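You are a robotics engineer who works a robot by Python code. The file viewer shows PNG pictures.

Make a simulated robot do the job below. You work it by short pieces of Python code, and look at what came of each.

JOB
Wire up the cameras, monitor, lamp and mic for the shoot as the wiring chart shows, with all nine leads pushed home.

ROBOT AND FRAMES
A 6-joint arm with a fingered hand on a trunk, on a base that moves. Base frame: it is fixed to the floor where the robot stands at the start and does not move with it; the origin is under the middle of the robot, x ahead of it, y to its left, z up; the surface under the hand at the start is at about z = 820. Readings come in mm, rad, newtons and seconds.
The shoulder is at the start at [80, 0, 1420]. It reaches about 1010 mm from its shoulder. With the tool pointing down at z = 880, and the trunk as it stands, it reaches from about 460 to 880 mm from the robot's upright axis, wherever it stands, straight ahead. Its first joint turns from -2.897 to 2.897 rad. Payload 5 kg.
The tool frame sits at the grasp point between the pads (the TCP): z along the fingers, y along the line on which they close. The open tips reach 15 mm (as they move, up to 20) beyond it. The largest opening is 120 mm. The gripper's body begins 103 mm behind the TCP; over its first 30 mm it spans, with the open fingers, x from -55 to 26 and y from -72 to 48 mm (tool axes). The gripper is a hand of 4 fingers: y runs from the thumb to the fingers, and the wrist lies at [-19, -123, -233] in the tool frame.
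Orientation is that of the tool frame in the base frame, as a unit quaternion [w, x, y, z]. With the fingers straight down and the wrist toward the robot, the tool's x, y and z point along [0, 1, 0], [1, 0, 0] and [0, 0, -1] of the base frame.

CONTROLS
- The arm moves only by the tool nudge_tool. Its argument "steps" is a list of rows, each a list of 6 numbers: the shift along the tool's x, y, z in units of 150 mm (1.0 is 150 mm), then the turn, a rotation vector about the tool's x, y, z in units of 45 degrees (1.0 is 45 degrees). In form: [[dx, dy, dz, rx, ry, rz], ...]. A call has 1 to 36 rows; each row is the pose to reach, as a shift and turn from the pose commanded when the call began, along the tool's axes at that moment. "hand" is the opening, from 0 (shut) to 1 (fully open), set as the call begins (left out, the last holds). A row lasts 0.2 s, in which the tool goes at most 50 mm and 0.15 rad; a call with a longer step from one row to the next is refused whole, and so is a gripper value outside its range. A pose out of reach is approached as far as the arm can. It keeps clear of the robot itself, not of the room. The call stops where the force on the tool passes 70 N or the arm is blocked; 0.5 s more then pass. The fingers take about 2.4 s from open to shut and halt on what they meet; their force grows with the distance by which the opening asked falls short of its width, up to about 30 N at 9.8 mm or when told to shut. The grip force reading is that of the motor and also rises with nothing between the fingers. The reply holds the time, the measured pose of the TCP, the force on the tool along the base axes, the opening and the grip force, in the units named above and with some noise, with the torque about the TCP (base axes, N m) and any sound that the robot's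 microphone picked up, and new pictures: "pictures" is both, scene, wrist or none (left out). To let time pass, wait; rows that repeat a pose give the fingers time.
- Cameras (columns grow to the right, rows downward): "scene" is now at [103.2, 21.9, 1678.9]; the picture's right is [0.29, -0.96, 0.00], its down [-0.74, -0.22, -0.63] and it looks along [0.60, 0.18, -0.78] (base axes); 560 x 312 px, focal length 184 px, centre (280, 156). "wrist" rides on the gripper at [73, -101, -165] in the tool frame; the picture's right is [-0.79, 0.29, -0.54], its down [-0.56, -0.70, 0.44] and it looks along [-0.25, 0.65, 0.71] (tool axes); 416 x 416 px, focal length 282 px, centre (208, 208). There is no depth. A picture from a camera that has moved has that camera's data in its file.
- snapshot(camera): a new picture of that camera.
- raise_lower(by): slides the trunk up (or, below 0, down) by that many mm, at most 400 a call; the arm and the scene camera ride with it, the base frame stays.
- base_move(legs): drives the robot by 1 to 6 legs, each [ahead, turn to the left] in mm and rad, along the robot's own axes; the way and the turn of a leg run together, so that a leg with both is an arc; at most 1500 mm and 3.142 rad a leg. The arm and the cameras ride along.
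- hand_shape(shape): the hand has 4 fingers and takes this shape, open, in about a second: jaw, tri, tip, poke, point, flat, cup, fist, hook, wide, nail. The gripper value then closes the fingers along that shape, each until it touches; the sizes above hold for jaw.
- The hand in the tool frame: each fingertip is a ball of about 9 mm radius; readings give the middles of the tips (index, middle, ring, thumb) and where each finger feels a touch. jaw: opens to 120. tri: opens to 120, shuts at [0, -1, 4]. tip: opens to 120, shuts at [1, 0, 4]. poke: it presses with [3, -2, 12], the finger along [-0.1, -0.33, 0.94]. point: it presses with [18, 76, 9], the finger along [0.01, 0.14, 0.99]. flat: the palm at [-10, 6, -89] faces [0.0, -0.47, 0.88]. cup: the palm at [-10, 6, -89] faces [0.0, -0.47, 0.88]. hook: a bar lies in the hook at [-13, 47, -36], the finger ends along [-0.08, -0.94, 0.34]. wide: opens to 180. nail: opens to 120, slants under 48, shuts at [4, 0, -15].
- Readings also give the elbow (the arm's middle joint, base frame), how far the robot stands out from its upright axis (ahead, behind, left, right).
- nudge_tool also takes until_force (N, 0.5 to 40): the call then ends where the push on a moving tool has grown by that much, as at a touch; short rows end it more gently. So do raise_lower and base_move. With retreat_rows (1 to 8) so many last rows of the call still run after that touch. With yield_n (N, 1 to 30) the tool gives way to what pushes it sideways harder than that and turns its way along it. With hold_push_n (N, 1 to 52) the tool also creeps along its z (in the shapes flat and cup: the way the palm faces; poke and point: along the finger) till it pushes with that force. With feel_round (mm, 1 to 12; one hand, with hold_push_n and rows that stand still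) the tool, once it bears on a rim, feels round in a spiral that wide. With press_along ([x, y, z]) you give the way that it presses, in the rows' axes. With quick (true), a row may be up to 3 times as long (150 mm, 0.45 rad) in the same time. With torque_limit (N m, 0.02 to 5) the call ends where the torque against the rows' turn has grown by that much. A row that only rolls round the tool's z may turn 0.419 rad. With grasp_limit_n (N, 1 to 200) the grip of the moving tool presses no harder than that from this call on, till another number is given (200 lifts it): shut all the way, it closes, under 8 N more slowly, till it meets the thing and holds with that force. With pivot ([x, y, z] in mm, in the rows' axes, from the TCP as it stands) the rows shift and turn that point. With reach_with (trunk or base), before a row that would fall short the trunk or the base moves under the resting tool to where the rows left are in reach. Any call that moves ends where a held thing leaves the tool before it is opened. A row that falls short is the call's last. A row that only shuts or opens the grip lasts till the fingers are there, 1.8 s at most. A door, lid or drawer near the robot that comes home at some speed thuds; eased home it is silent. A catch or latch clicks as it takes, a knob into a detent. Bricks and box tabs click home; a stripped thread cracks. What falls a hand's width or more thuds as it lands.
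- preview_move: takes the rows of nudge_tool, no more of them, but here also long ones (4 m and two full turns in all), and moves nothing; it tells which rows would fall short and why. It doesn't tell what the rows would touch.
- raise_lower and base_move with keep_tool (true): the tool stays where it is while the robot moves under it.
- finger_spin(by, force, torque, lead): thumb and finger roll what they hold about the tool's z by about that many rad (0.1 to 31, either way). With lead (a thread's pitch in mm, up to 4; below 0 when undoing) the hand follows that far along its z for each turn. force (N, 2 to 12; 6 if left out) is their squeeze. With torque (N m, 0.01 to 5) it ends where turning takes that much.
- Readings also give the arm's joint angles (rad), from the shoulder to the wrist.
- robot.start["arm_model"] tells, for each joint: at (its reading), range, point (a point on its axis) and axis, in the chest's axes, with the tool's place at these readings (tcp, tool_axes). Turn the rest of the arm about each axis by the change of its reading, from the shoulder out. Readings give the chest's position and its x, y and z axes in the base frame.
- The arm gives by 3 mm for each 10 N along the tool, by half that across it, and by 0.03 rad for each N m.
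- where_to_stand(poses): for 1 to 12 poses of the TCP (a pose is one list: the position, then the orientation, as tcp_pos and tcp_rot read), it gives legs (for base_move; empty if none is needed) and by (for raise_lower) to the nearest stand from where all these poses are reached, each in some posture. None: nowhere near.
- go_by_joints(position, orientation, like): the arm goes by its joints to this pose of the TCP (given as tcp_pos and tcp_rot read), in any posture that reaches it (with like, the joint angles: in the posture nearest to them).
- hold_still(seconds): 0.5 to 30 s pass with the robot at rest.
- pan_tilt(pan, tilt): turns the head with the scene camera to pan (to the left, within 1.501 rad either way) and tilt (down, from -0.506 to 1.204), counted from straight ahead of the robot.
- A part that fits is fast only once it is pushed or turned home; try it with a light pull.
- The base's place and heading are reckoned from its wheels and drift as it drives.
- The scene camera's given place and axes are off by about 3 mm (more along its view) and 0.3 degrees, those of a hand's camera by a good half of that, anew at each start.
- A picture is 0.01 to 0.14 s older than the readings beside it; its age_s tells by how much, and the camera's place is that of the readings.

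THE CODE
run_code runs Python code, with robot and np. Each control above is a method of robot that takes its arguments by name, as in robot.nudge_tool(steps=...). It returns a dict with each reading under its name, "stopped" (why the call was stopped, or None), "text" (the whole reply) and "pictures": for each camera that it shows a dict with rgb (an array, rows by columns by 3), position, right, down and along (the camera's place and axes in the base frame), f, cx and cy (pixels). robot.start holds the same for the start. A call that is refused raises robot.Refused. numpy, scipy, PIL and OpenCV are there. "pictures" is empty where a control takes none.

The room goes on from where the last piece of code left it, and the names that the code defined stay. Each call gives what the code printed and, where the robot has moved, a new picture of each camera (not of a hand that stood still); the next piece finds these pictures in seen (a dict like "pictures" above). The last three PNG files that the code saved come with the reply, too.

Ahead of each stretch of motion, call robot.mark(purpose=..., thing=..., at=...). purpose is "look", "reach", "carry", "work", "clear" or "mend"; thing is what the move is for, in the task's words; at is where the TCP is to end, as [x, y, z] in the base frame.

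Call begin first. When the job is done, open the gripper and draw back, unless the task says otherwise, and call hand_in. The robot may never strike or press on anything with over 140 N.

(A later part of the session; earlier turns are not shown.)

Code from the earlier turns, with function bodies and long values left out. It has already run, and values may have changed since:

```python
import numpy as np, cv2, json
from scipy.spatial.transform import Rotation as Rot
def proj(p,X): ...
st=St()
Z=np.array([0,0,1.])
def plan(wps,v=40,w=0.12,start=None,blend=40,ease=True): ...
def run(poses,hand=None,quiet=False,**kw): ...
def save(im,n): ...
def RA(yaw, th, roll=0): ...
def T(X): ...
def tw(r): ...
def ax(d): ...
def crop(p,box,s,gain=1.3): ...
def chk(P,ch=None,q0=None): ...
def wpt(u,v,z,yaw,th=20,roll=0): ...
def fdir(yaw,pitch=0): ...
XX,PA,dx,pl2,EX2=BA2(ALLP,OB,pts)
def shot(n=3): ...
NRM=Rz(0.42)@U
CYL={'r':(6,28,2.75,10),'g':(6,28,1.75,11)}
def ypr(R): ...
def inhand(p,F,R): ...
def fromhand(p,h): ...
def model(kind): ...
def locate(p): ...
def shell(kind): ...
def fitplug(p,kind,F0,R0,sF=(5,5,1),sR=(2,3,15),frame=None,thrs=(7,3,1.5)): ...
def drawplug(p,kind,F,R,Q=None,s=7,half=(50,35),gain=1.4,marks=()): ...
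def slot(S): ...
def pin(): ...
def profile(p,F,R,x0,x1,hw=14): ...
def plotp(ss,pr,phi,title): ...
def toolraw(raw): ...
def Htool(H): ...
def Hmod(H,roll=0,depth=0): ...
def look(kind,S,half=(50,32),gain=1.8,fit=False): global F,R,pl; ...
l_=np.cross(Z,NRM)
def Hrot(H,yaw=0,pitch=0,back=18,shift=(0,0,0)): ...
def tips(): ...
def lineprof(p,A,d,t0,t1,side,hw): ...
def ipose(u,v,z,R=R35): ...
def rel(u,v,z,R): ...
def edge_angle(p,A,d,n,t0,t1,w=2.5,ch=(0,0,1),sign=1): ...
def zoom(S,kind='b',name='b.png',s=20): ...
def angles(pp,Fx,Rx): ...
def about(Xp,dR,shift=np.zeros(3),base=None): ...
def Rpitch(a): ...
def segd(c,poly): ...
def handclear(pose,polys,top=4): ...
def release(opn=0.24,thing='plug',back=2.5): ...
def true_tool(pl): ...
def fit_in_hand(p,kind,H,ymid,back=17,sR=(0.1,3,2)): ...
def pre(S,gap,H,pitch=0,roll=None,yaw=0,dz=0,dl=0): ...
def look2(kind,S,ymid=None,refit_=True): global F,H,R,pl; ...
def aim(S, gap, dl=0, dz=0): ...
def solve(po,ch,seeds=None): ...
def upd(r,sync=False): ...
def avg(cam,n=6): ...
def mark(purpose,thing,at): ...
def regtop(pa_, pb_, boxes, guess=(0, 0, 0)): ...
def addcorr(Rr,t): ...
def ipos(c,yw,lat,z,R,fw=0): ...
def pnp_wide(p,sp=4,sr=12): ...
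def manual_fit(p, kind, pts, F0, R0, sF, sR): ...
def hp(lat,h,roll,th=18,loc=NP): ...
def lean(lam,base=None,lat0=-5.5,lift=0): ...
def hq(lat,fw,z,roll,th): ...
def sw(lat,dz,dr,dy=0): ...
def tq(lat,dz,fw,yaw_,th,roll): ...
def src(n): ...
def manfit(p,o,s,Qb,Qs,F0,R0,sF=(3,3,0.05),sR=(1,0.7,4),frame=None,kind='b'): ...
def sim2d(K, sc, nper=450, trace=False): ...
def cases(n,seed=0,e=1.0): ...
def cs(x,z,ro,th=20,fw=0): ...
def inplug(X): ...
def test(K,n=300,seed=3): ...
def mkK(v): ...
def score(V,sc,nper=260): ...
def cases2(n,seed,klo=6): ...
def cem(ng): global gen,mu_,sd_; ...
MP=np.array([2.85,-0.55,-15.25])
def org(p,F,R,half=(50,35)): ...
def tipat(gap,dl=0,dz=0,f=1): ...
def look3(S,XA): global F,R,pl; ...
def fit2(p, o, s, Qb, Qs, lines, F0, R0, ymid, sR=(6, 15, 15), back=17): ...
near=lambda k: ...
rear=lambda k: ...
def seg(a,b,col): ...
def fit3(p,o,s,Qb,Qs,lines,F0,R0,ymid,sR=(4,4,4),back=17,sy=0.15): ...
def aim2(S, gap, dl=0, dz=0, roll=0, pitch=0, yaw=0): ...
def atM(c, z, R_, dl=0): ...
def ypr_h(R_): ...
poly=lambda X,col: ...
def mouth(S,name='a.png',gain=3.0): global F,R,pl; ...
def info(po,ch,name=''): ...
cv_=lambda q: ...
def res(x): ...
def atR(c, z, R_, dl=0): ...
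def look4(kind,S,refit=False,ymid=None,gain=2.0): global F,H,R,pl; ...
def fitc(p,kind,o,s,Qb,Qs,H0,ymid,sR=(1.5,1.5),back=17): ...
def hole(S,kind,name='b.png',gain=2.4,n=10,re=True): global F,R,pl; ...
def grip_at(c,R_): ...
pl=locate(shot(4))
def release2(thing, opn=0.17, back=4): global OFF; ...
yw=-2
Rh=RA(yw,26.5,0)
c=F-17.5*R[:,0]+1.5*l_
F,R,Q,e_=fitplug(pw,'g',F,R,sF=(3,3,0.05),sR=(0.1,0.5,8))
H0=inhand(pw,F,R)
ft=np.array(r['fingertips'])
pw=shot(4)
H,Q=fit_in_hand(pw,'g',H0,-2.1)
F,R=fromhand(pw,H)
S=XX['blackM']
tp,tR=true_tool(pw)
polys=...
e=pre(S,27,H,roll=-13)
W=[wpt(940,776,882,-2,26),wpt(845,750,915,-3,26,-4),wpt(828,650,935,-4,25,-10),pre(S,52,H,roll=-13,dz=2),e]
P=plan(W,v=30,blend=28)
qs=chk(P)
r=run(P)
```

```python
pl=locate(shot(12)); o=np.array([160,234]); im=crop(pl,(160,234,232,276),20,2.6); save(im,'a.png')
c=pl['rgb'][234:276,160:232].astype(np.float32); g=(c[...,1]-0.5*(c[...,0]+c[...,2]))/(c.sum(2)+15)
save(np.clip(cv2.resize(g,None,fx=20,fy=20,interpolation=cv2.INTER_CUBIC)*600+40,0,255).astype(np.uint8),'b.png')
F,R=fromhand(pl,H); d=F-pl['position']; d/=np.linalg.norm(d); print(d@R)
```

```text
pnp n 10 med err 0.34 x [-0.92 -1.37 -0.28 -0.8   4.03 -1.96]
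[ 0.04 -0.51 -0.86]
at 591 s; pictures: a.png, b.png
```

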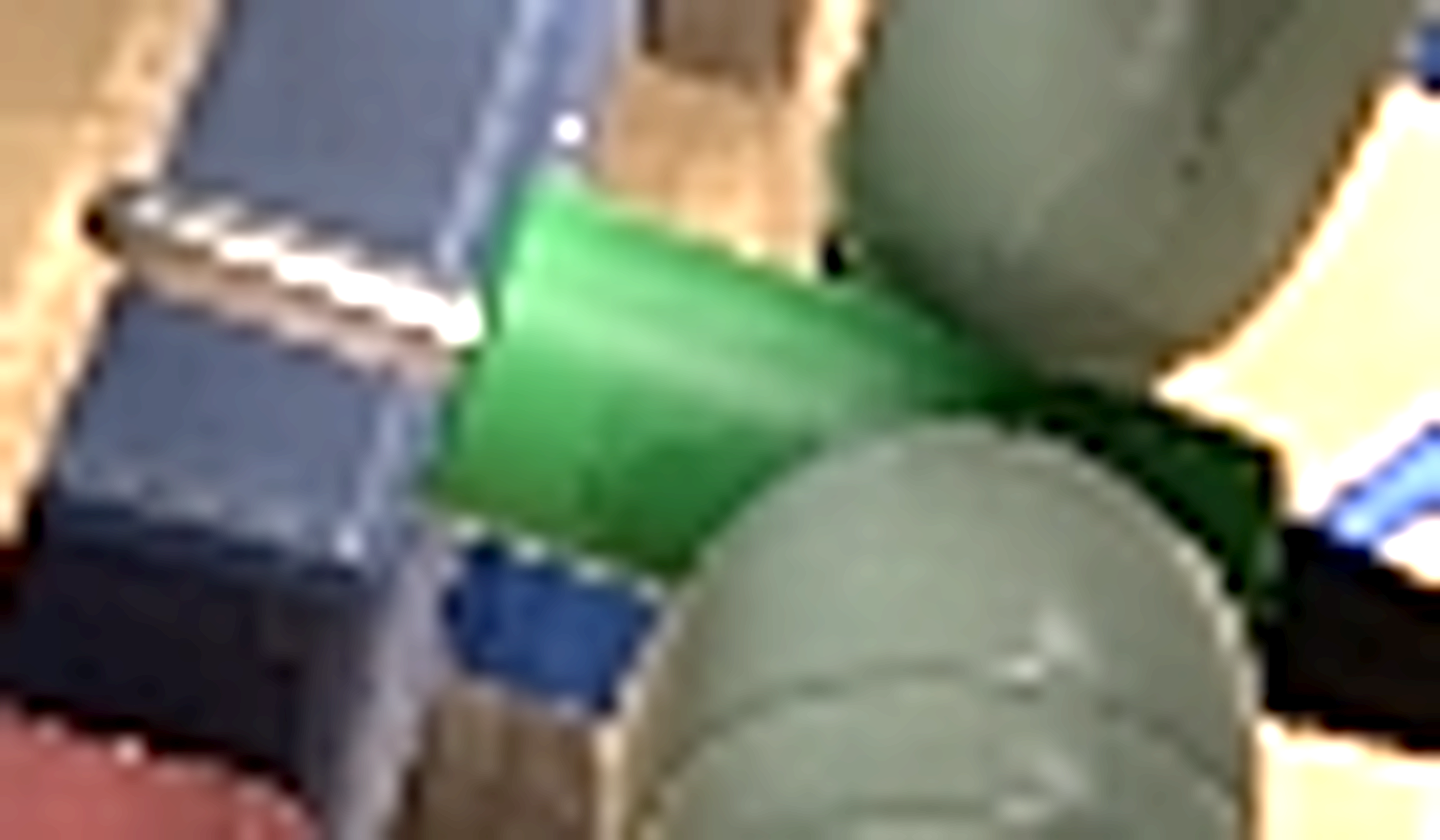

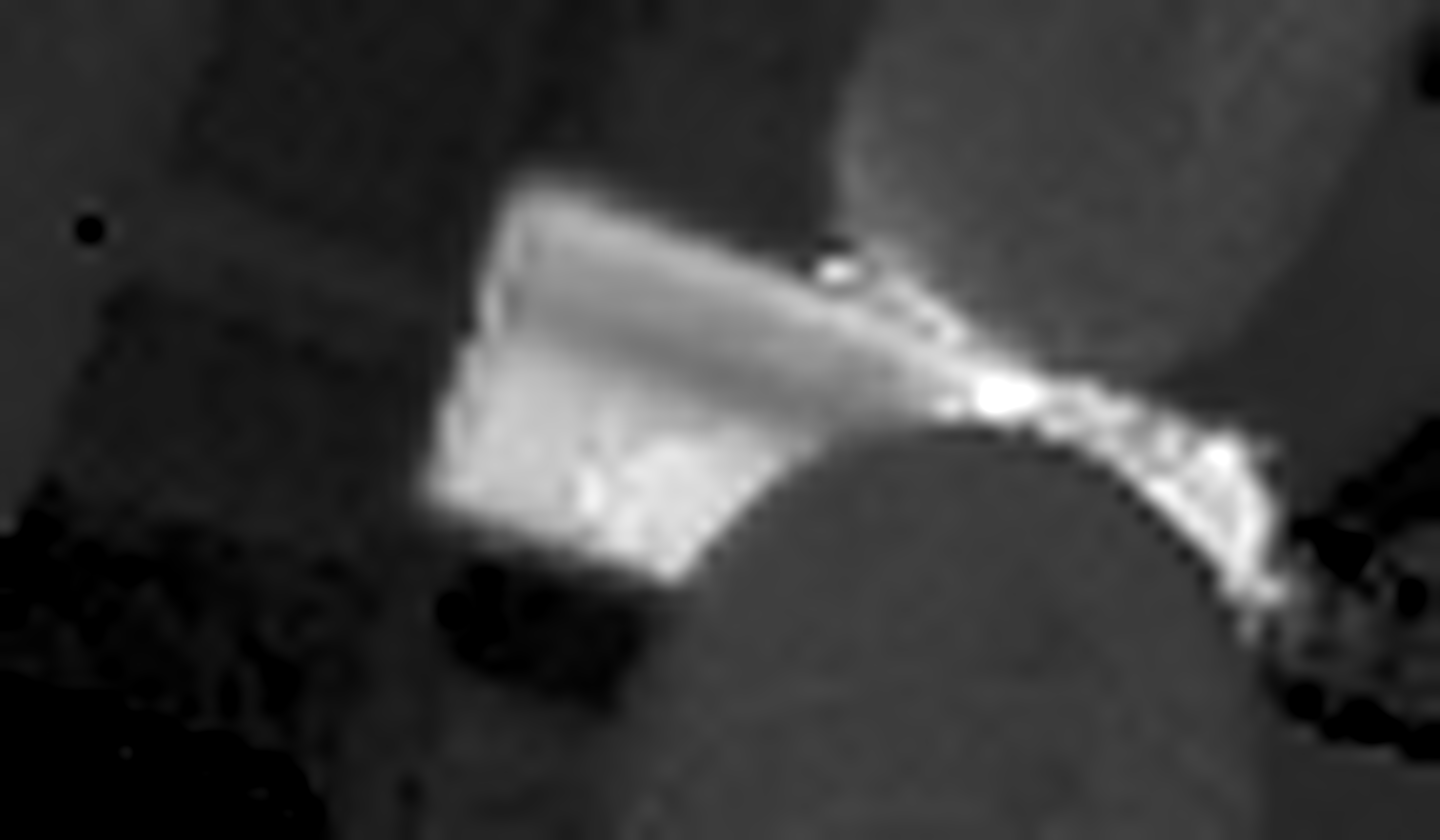

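```python
Qb=[(560,183),(650,215),(750,252),(810,275),(1170,408),(1250,440),(1278,500),(1272,580),(440,505),(530,537),(660,582),(430,465),(452,390),(470,335),(490,265),(508,205)]
Qs=[(80,218),(115,182),(200,196),(300,228),(400,262),(115,258),(200,300),(300,340),(400,375)]
H=fitc(pl,'g',o,20,Qb,Qs,H,-2.1,sR=(5,4)); F,R=fromhand(pl,H); d=S-F-13.8*R[:,0]; print(ypr(R),d@np.array([NRM,l_,Z]).T); t=Htool(H); print(t[0]-17*t[1][:,0],t[1][:,0])
dv=F-pl['position']; print(dv@R/np.linalg.norm(dv))
save(drawplug(pl,'g',F,R,None,marks=[S],half=(55,35),gain=2.4,s=9),'a.png')
e=aim(S,17); print(handclear((e[0]+11*NRM,e[1]),polys,5)); chk([e,(e[0]+11*NRM,e[1])])
```

```text
res [ 0.3  0.2  0.1  0.  -0.3 -0.5 -0.1  0.7 -0.3 -0.3 -0.3 -0.2 -0.1 -0.
  0.3  0.5  0.2 -0.2 -0.2 -0.1 -0.1 -0.4  0.1  0.3  0.3] x [ 0.81 -1.3  -0.02 -2.17 -3.58 -0.22 -0.08]
[ -2.9    2.55 -13.25] [12.9   2.95 -1.03]
[  3.44  -2.07 -11.57] [ 0.93 -0.03  0.38]
[ 0.05 -0.51 -0.86]
[(6, 'dip', 'blackV'), (10, 'thk', 'shelfb'), (12, 'cam', 'mic'), (13, 'thk', 'black'), (13, 'thk', 'mic')]
n 2 worst 0.0 qend [-0.23, 0.53, 0.0, 1.64, -0.98, -1.81, 1.48] maxstep 0.07
clear [('thk', 'shelfb', 10, 1), ('cam', 'mic', 12, 1), ('thk', 'black', 13, 1), ('thk', 'mic', 13, 1)]
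at 591 s; pictures: a.png
```

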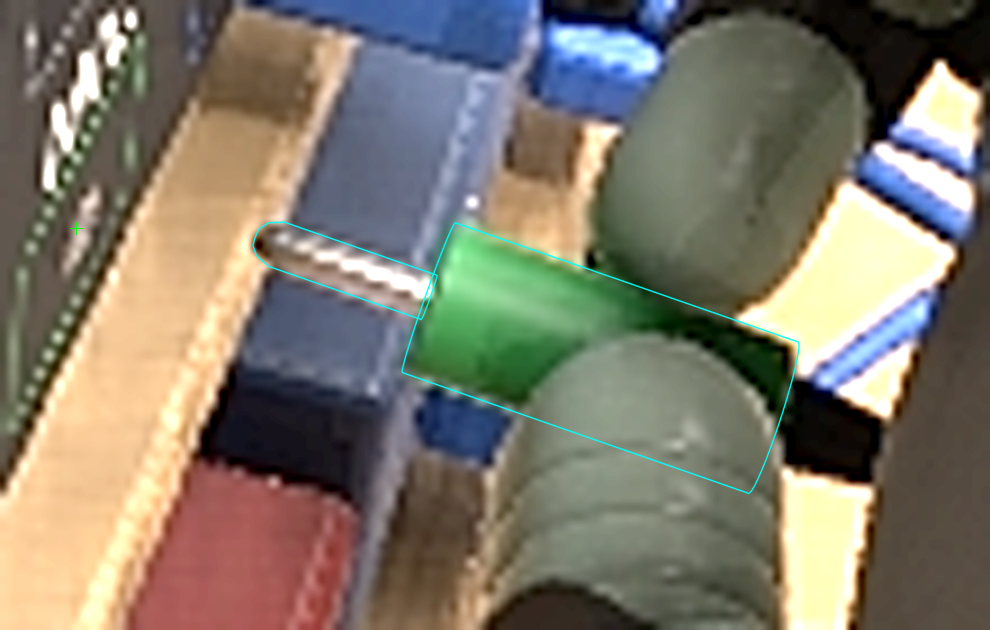

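```python
Ha=H
Hb=fitc(pl,'g',o,20,Qb,Qs,Hrot(Ha,3,5,back=17),-2.1,sR=(5,4))
for Hx in (Ha,Hb):
    F,R=fromhand(pl,Hx); d=S-F-13.8*R[:,0]; dv=F-pl['position']; t=Htool(Hx); print(ypr(R),d@np.array([NRM,l_,Z]).T,(dv@R/np.linalg.norm(dv))[0].round(3),t[0]-17*t[1][:,0],t[1][:,0])
im=crop(pl,(160,234,232,276),20,4.0)
for Hx,col in ((Ha,(255,0,255)),(Hb,(0,255,255))):
    F,R=fromhand(pl,Hx)
    for M in (model('g'),shell('g')): cv2.polylines(im,[np.round((cv2.convexHull(proj(pl,F+M@R.T).astype(np.float32))[:,0]-o)*20*16).astype(np.int32)],True,col,1,cv2.LINE_AA,4)
save(im,'a.png')
```

```text
res [ 0.3  0.3  0.2  0.1 -0.2 -0.4 -0.4  0.2 -0.2 -0.2 -0.2 -0.2 -0.1 -0.1
  0.2  0.5 -0.1 -0.4 -0.2 -0.   0.  -0.5  0.1  0.4  0.4] x [ 0.07  0.18  0.21 -0.62  0.49 -0.37 -0.18]
[ -2.9    2.55 -13.25] [12.9   2.95 -1.03] 0.048 [  3.44  -2.07 -11.57] [ 0.93 -0.03  0.38]
[  1.82   7.2  -13.65] [12.99  0.43 -3.59] -0.067 [  3.54  -2.06 -11.6 ] [ 0.95 -0.09  0.28]
at 591 s; pictures: a.png
```

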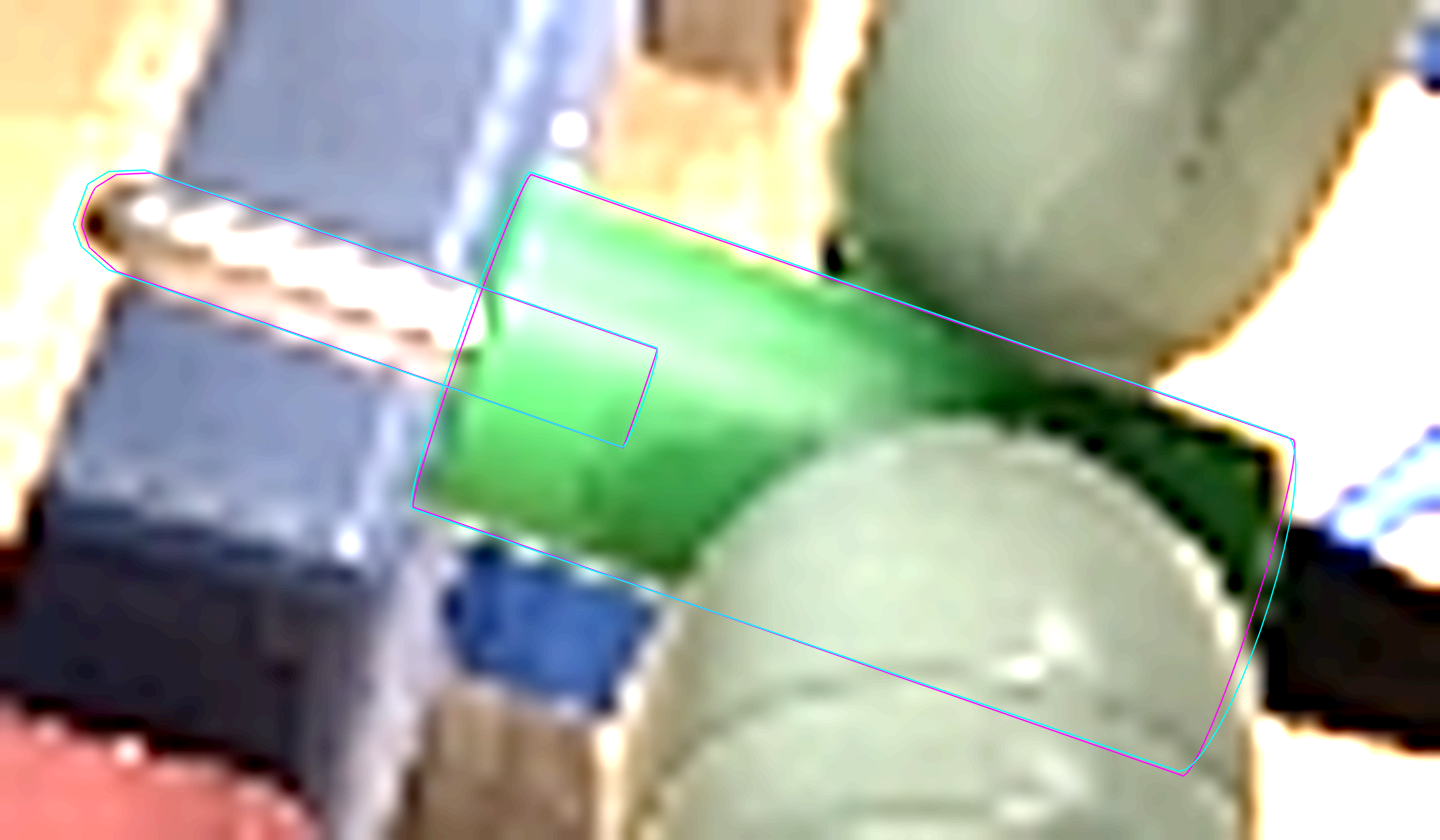

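```python
H=Hb; F,R=fromhand(pl,H)
def aim3(S,kind,gap,pitch=0,yaw=0,dl=0,dz=0):
    # pin's tip 'gap' before the hole, the plug left at this pitch and yaw
    dR=Rot.align_vectors([fdir(0.42+yaw,pitch)],[R[:,0]])[0].as_matrix(); tp,tR=true_tool(pl); tip=F+CYL[kind][3]*R[:,0]
    return (S-gap*NRM+dl*l_+dz*Z-dR@(tip-tp)+(st.cp-tp), dR@st.cR)
e=aim3(S,'g',3.5,pitch=5); print(handclear((e[0]+10*NRM+2.5*Z,e[1]),polys,5)); chk([e,(e[0]+11*NRM,e[1])])
mark('work','push the green plug into BLACK CAMERA MIC',e[0]+17*NRM)
r=run([((st.cp+e[0])/2+0.5*(e[0]-st.cp-((e[0]-st.cp)@NRM)*NRM),e[1]),e])
o=hole(S,'g',gain=3); save(drawplug(pl,'g',F,R,None,marks=[S],half=(55,35),gain=2.4,s=9),'a.png')
```

```text
[(6, 'dip', 'blackV'), (8, 'thk', 'shelfb'), (9, 'cam', 'mic'), (11, 'thk', 'black'), (11, 'thk', 'mic')]
n 2 worst 0.0 qend [-0.24, 0.56, 0.0, 1.58, -1.01, -1.85, 1.56] maxstep 0.07
clear [('thk', 'shelfb', 6, 1), ('cam', 'mic', 9, 1), ('thk', 'black', 10, 1), ('thk', 'mic', 10, 1)]
clock: 591.7 | tcp_pos: [925.9, 477.5, 910.9] | contact_force: [-0.1, 0.3, 0.2] | ft_torque: [0.01, 0.0, 0.03] | width: 3.8 | finger_force: 3.9 | touch: [[2.3, 3.0, -9.0], -, -, [4.1, -6.8, -11.4]] | joint angles: [-0.243, 0.538, 0.0, 1.627, -1.023, -1.864, 1.545] | joints allow a turn about the tool's z of: [0.175, -3.142]
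pnp n 8 med err 0.32 x [-0.33 -2.77 -0.2  -1.66 -0.39 -0.59]
[  0.43   5.71 -13.41] tip to go: along 2.9 left 0.3 up -0.3
at 592 s; pictures: scene, wrist, b.png, a.png
```

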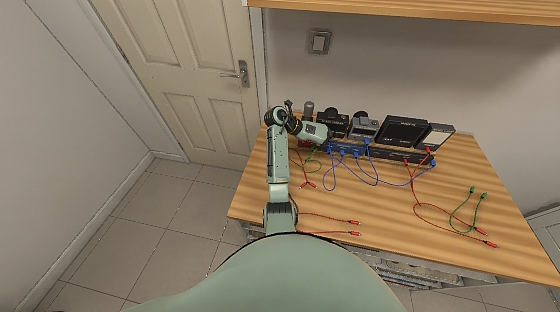

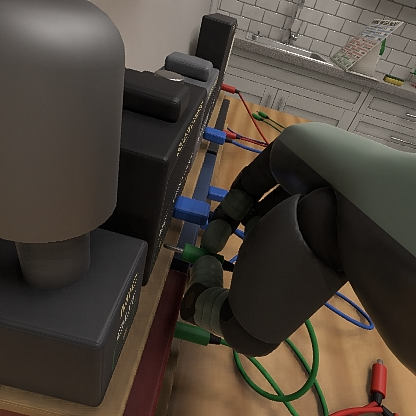

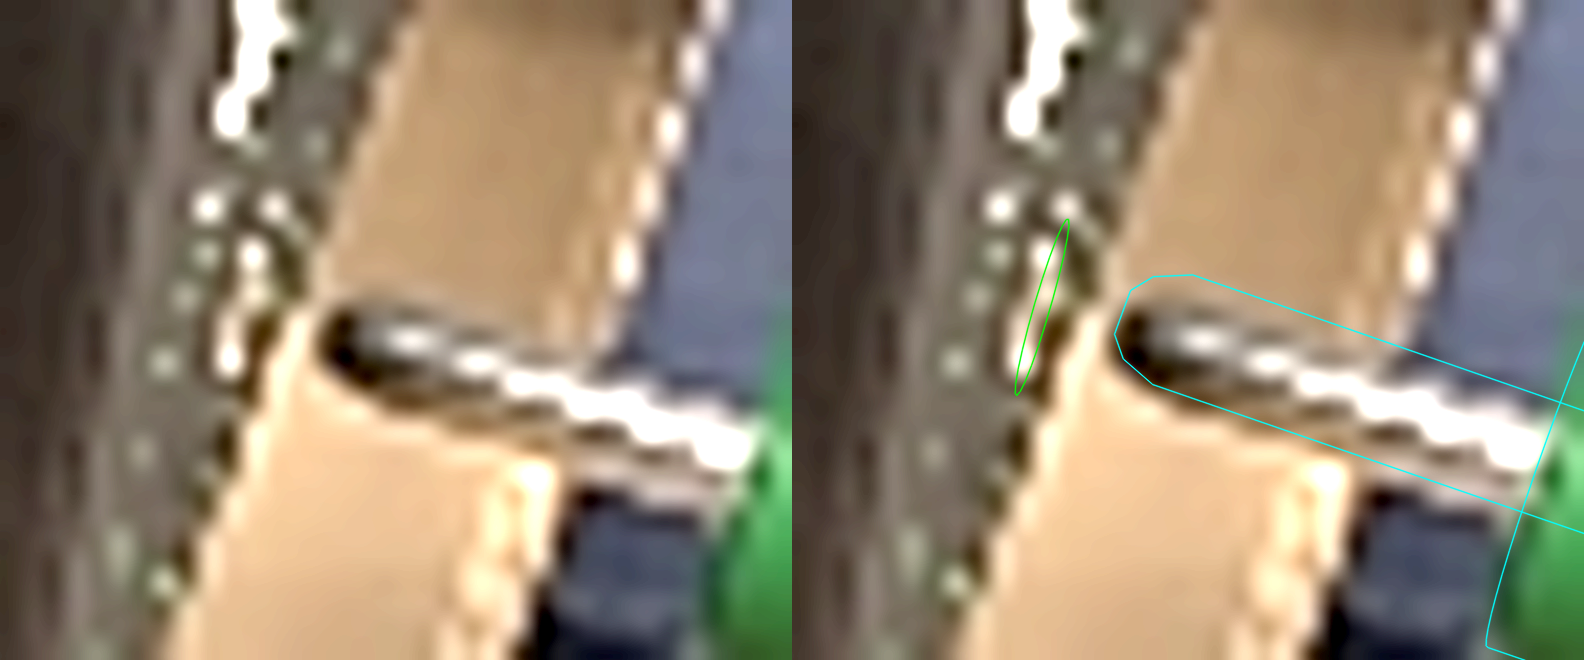

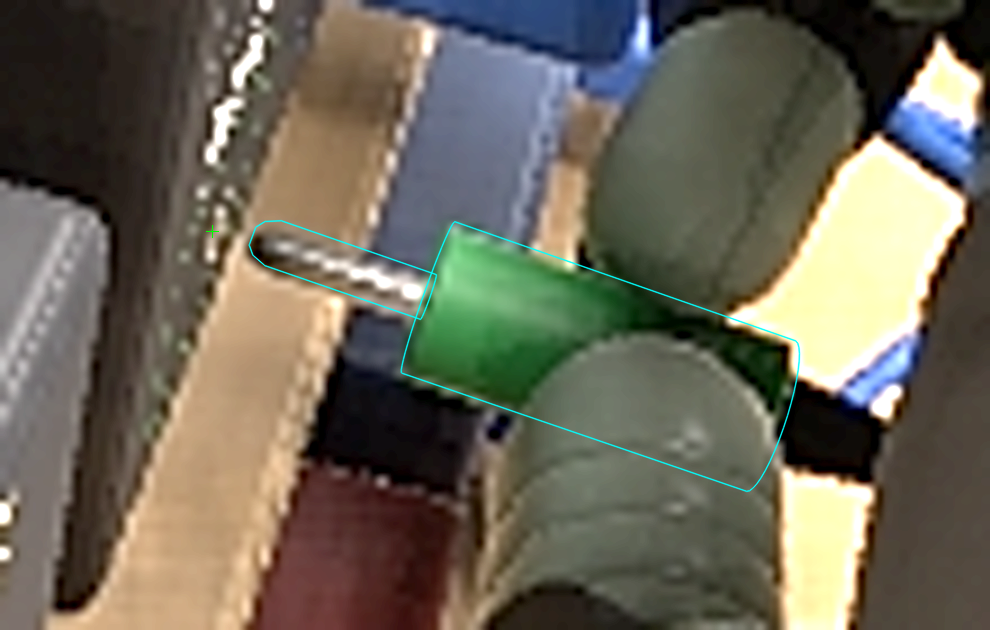

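```python
b0=st.cp-0.25*l_+0.8*Z
r=run([(b0+d*NRM+z*Z,st.cR) for d,z in ((1.2,0),(3,0),(4.8,0),(6.5,0.6),(8.3,1.3),(10.5,2.0))],until_force=3)
o=hole(S,'g',gain=3); save(drawplug(pl,'g',F,R,None,marks=[S],half=(55,35),gain=2.4,s=9),'a.png')
```

```text
STOPPED stopped in row 6: the force on the tool changed by as much as was asked; the commanded pose now lies on the row's line, as far along as the tool got
clock: 593.5 | tcp_pos: [933.9, 476.2, 912.9] | contact_force: [0.1, -0.8, -0.2] | ft_torque: [-0.01, 0.0, 0.02] | width: 4.3 | finger_force: 8.4 | touch: [[2.6, 2.7, -8.3], -, -, [3.7, -7.4, -8.7]] | joint angles: [-0.241, 0.553, 0.0, 1.604, -1.019, -1.857, 1.55] | joints allow a turn about the tool's z of: [0.175, -3.142] | stopped in row 6: the force on the tool changed by as much as was asked; the commanded pose now lies on the row's line, as far along as the tool got
pnp n 3 med err 0.54 x [-0.3   0.1  -0.09  0.87  1.3  -1.93]
[  0.52   5.66 -13.39] tip to go: along -3.6 left -0.8 up -2.2
at 594 s; pictures: scene, wrist, b.png, a.png
```

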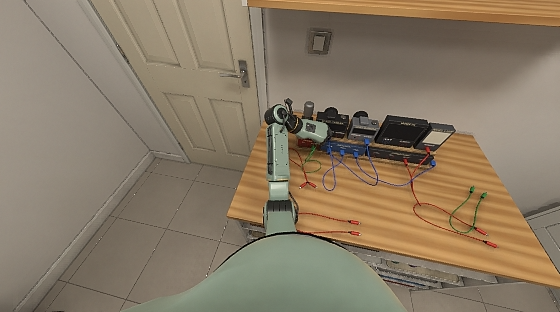

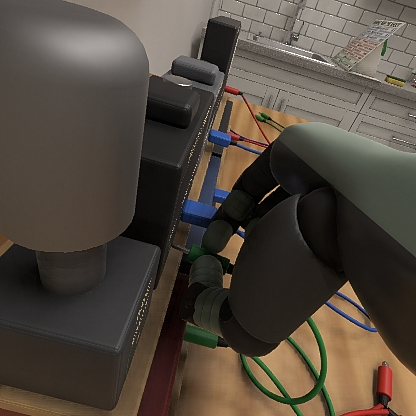

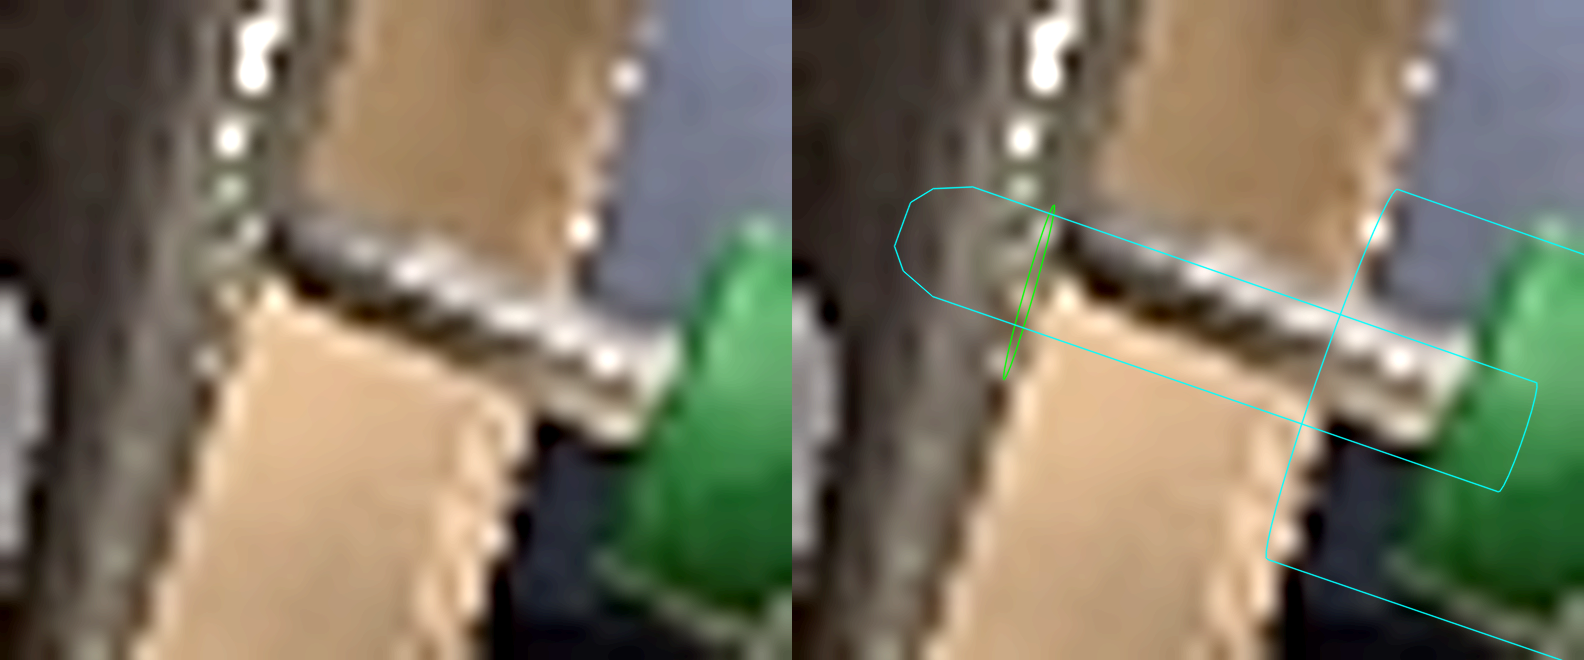

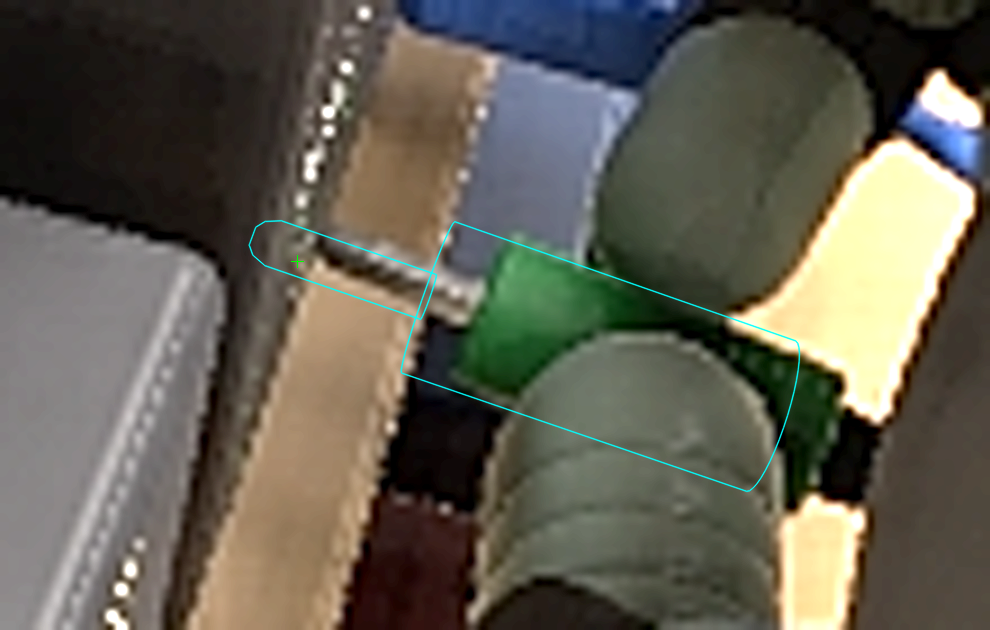

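```python
b0=st.cp-4.5*NRM-3.0*Z-0.3*l_
mark('mend','green lead plug to BLACK CAMERA MIC',b0)
r=run([(st.cp-3*NRM,st.cR),(b0,st.cR)]); print(r['fingertips'])
pl=locate(shot(12)); o=np.array([162,234]); im=crop(pl,(162,234,238,280),19,3.0); save(im,'a.png')
c=pl['rgb'][234:280,162:238].astype(np.float32); g=(c[...,1]-0.5*(c[...,0]+c[...,2]))/(c.sum(2)+15)
save(np.clip(cv2.resize(g,None,fx=19,fy=19,interpolation=cv2.INTER_CUBIC)*600+40,0,255).astype(np.uint8),'b.png')
```

```text
clock: 594.2 | tcp_pos: [929.3, 475.6, 911.0] | contact_force: [0.2, -0.5, -0.5] | ft_torque: [0.02, 0.0, 0.01] | width: 3.5 | finger_force: 3.6 | touch: [[4.5, 3.7, -9.0], -, -, [3.2, -6.9, -10.1]] | joint angles: [-0.241, 0.541, 0.0, 1.62, -1.019, -1.859, 1.548] | joints allow a turn about the tool's z of: [0.175, -3.142]
[[6.0, 10.0, -13.9], [-10.9, -3.4, -65.9], [-32.9, -5.3, -76.2], [3.9, -15.0, -17.1]]
pnp n 9 med err 0.52 x [-0.18 -1.33 -0.4   1.75  0.9   0.3 ]
at 594 s; pictures: scene, wrist, a.png, b.png
```

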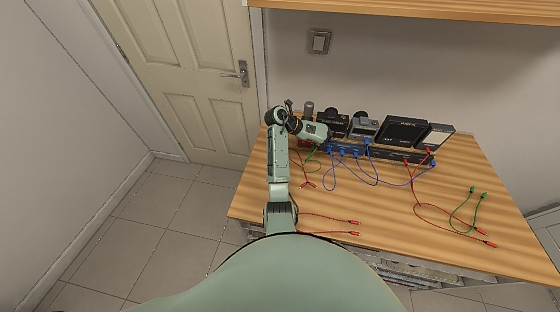

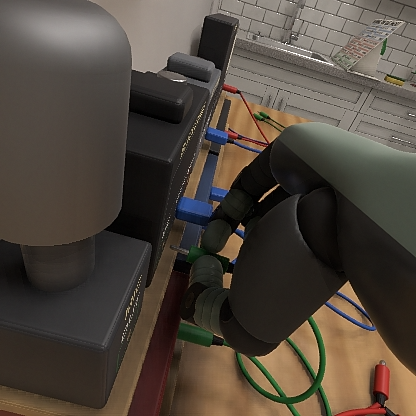

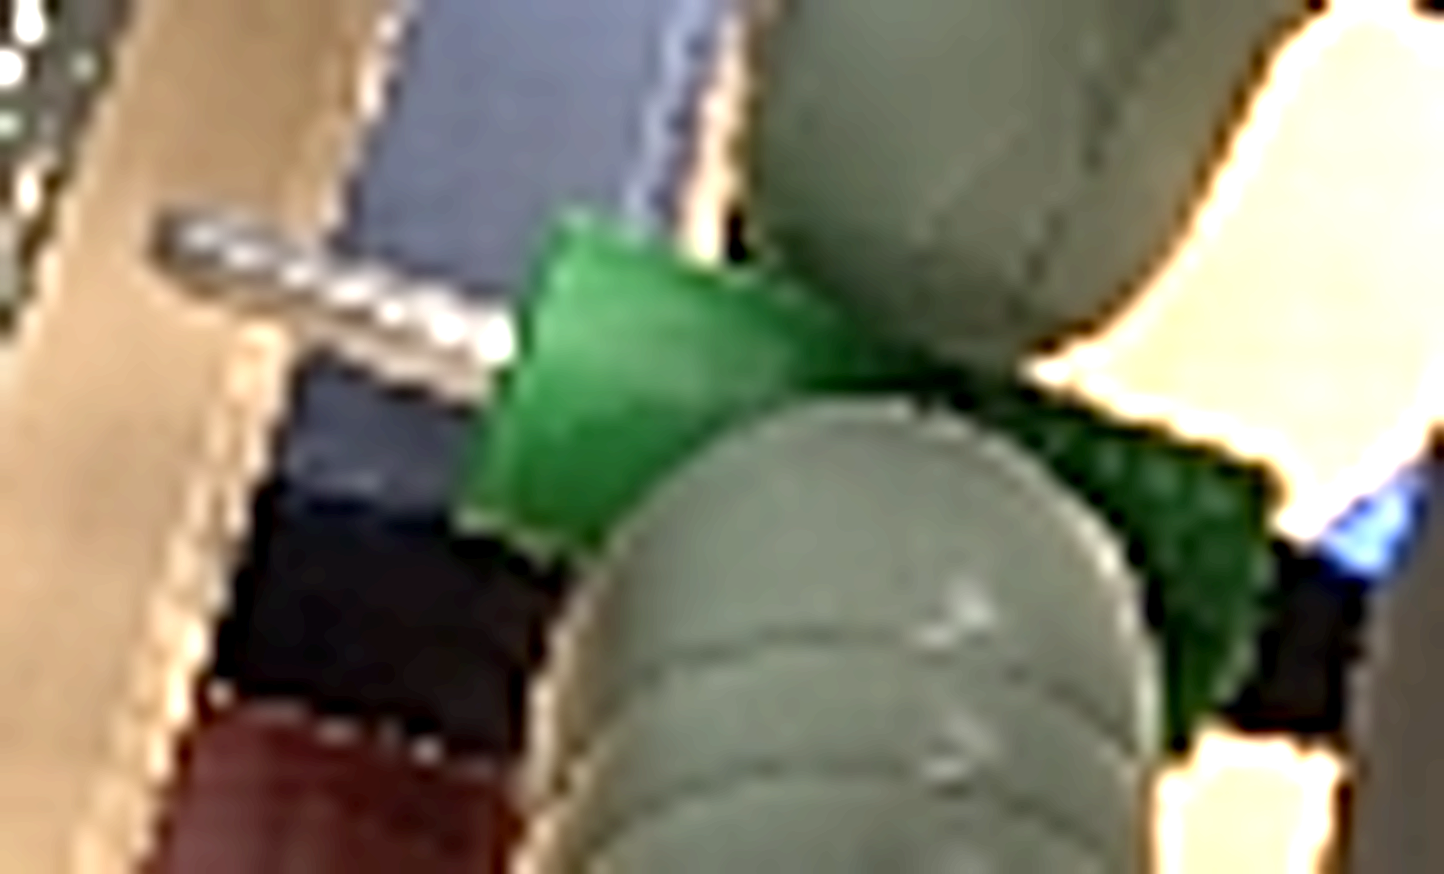

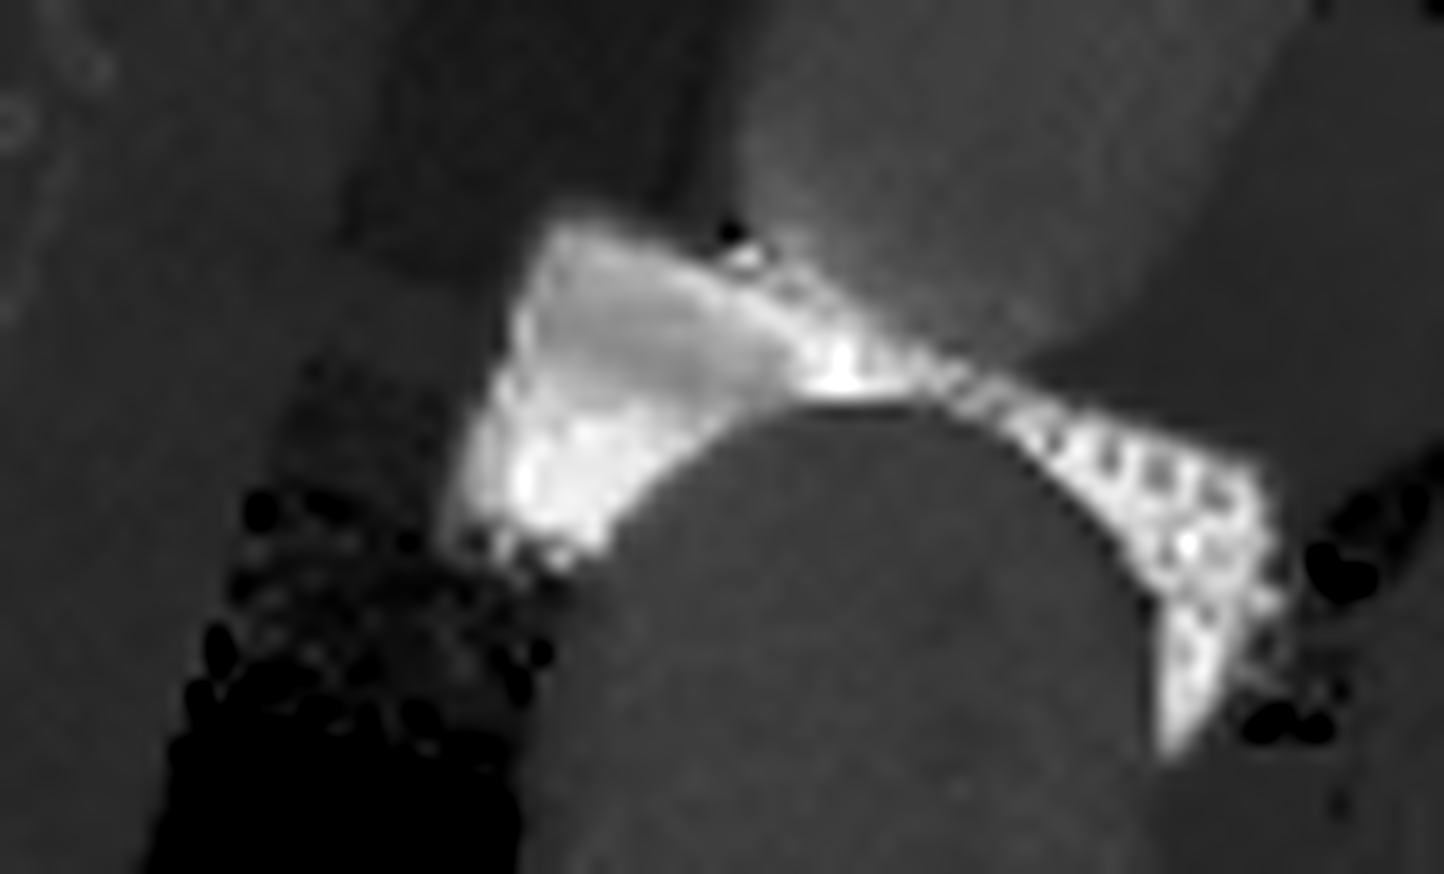

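```python
Qb=[(580,214),(650,237),(715,262),(1060,392),(1150,422),(1250,460),(1278,490),(1275,540),(1260,610),(1240,670),(1205,725),(1175,760),(475,527),(530,548),(570,562),(455,490),(478,420),(515,310),(545,235)]
Qs=[(148,235),(175,205),(250,222),(350,256),(450,292),(190,292),(260,322),(360,360),(440,388)]
Hs=Hrot(H,0,1,back=17,shift=(-4.3,0,0))
for ym in (-2.1,):
    Hc=fitc(pl,'g',o,19,Qb,Qs,Hs,ym,sR=(6,5),back=13)
    F,R=fromhand(pl,Hc); d=S-F-13.8*R[:,0]; dv=F-pl['position']; t=Htool(Hc); print(ypr(R),d@np.array([NRM,l_,Z]).T,(dv@R/np.linalg.norm(dv))[0].round(3),t[0]-13*t[1][:,0],t[1][:,0])
im=crop(pl,(162,234,238,280),19,4.0)
for M in (model('g'),shell('g')): cv2.polylines(im,[np.round((cv2.convexHull(proj(pl,F+M@R.T).astype(np.float32))[:,0]-o)*19*16).astype(np.int32)],True,(0,255,255),1,cv2.LINE_AA,4)
save(im,'a.png'); H=Hc; o=hole(S,'g',gain=3,re=False)
```

```text
res [ 0.   0.2  0.1 -0.1  0.  -0.  -0.  -0.   0.1  0.1 -0.3 -0.5  0.   0.1
  0.1 -0.  -0.2 -0.1  0.1 -0.3 -0.1 -0.   0.1  0.1 -0.2  0.   0.1  0.1] x [ 0.58 -0.31 -0.74 -0.16 -0.16 -0.23 -0.25]
[  0.75   6.87 -13.29] [4.34 0.65 0.17] -0.102 [  3.53  -2.05 -10.77] [ 0.96 -0.09  0.26]
[  0.75   6.87 -13.29] tip to go: along 4.3 left 0.7 up 0.2
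at 594 s; pictures: a.png, b.png
```

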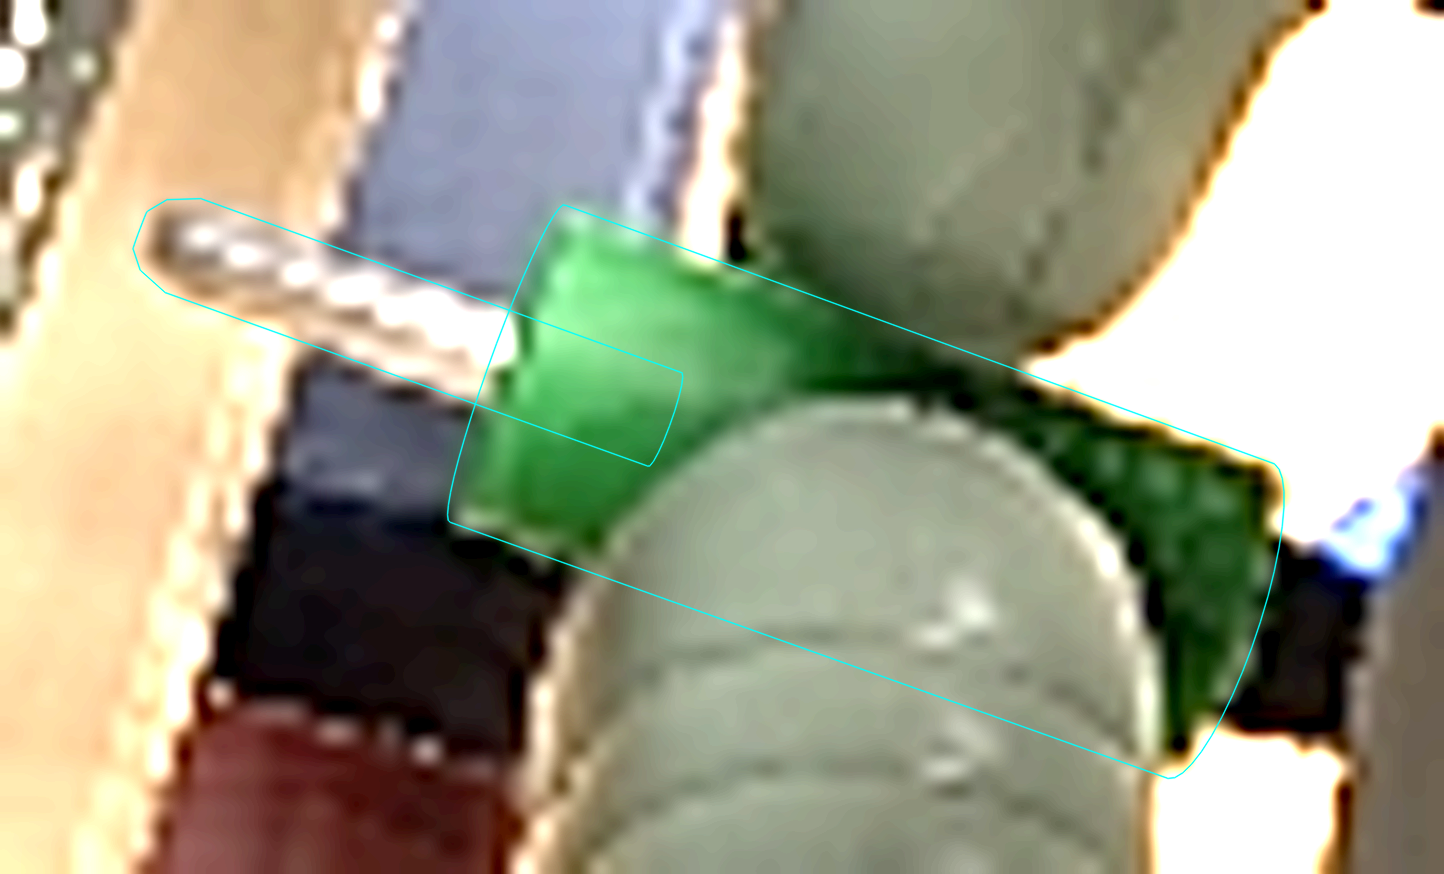

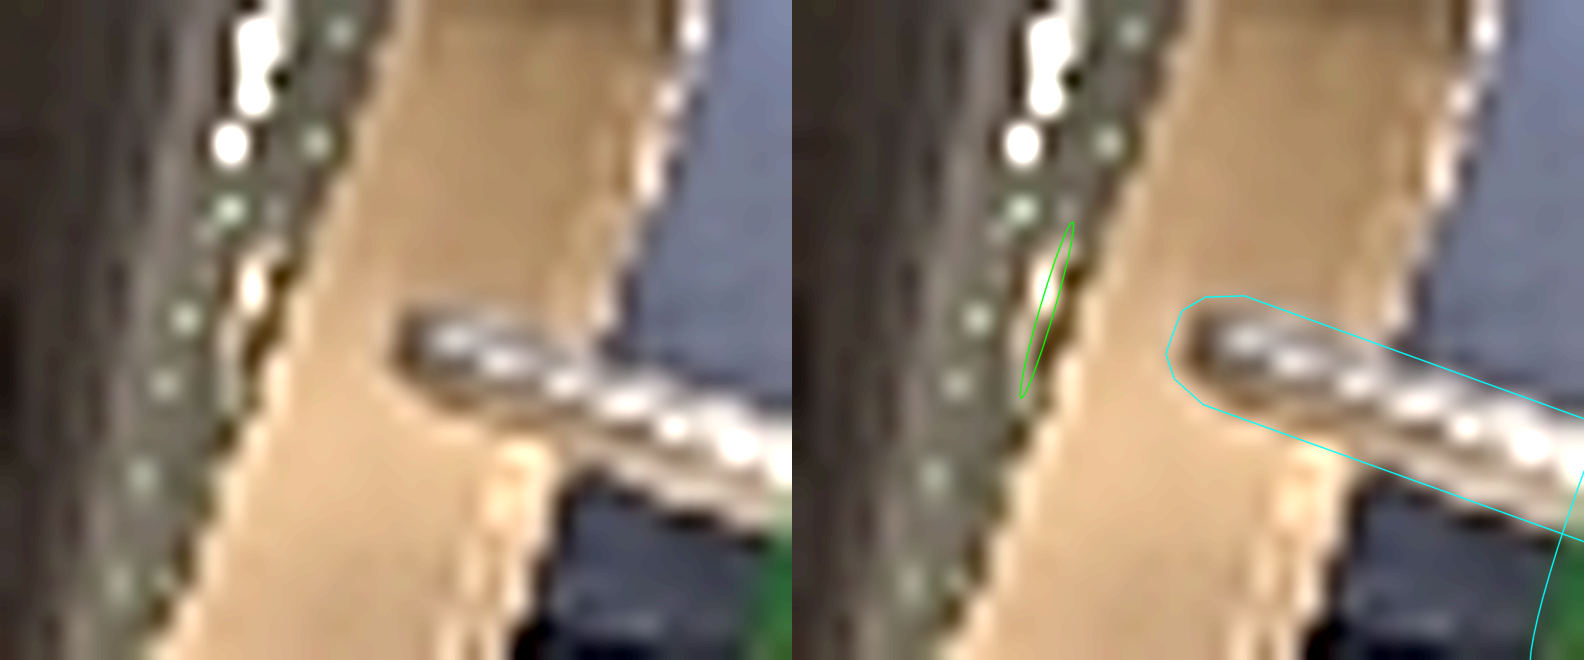

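```python
b0=st.cp+0.85*l_
mark('work','push the green plug into BLACK CAMERA MIC',b0+18*NRM)
r=run([(b0+d*NRM,st.cR) for d in (1.2,2.8,4.2,5.4,6.5)],until_force=2.5)
o=hole(S,'g',gain=3); save(drawplug(pl,'g',F,R,None,marks=[S],half=(55,35),gain=2.4,s=9),'a.png')
```

```text
STOPPED stopped in row 5: the force on the tool changed by as much as was asked; the commanded pose now lies on the row's line, as far along as the tool got
clock: 596.0 | tcp_pos: [934.8, 476.6, 911.3] | contact_force: [-0.7, -0.2, -1.1] | ft_torque: [0.0, -0.03, 0.03] | width: 4.1 | finger_force: 5.9 | touch: [[2.4, 2.4, -8.7], -, -, [1.6, -7.3, -9.7]] | joint angles: [-0.241, 0.552, 0.0, 1.597, -1.018, -1.854, 1.557] | joints allow a turn about the tool's z of: [0.175, -3.316] | stopped in row 5: the force on the tool changed by as much as was asked; the commanded pose now lies on the row's line, as far along as the tool got
pnp n 3 med err 0.26 x [-0.15 -0.68 -0.02 -1.26  0.65 -0.31]
[  0.65   6.87 -13.46] tip to go: along -0.3 left -0.9 up 0.2
at 596 s; pictures: scene, wrist, b.png, a.png
```

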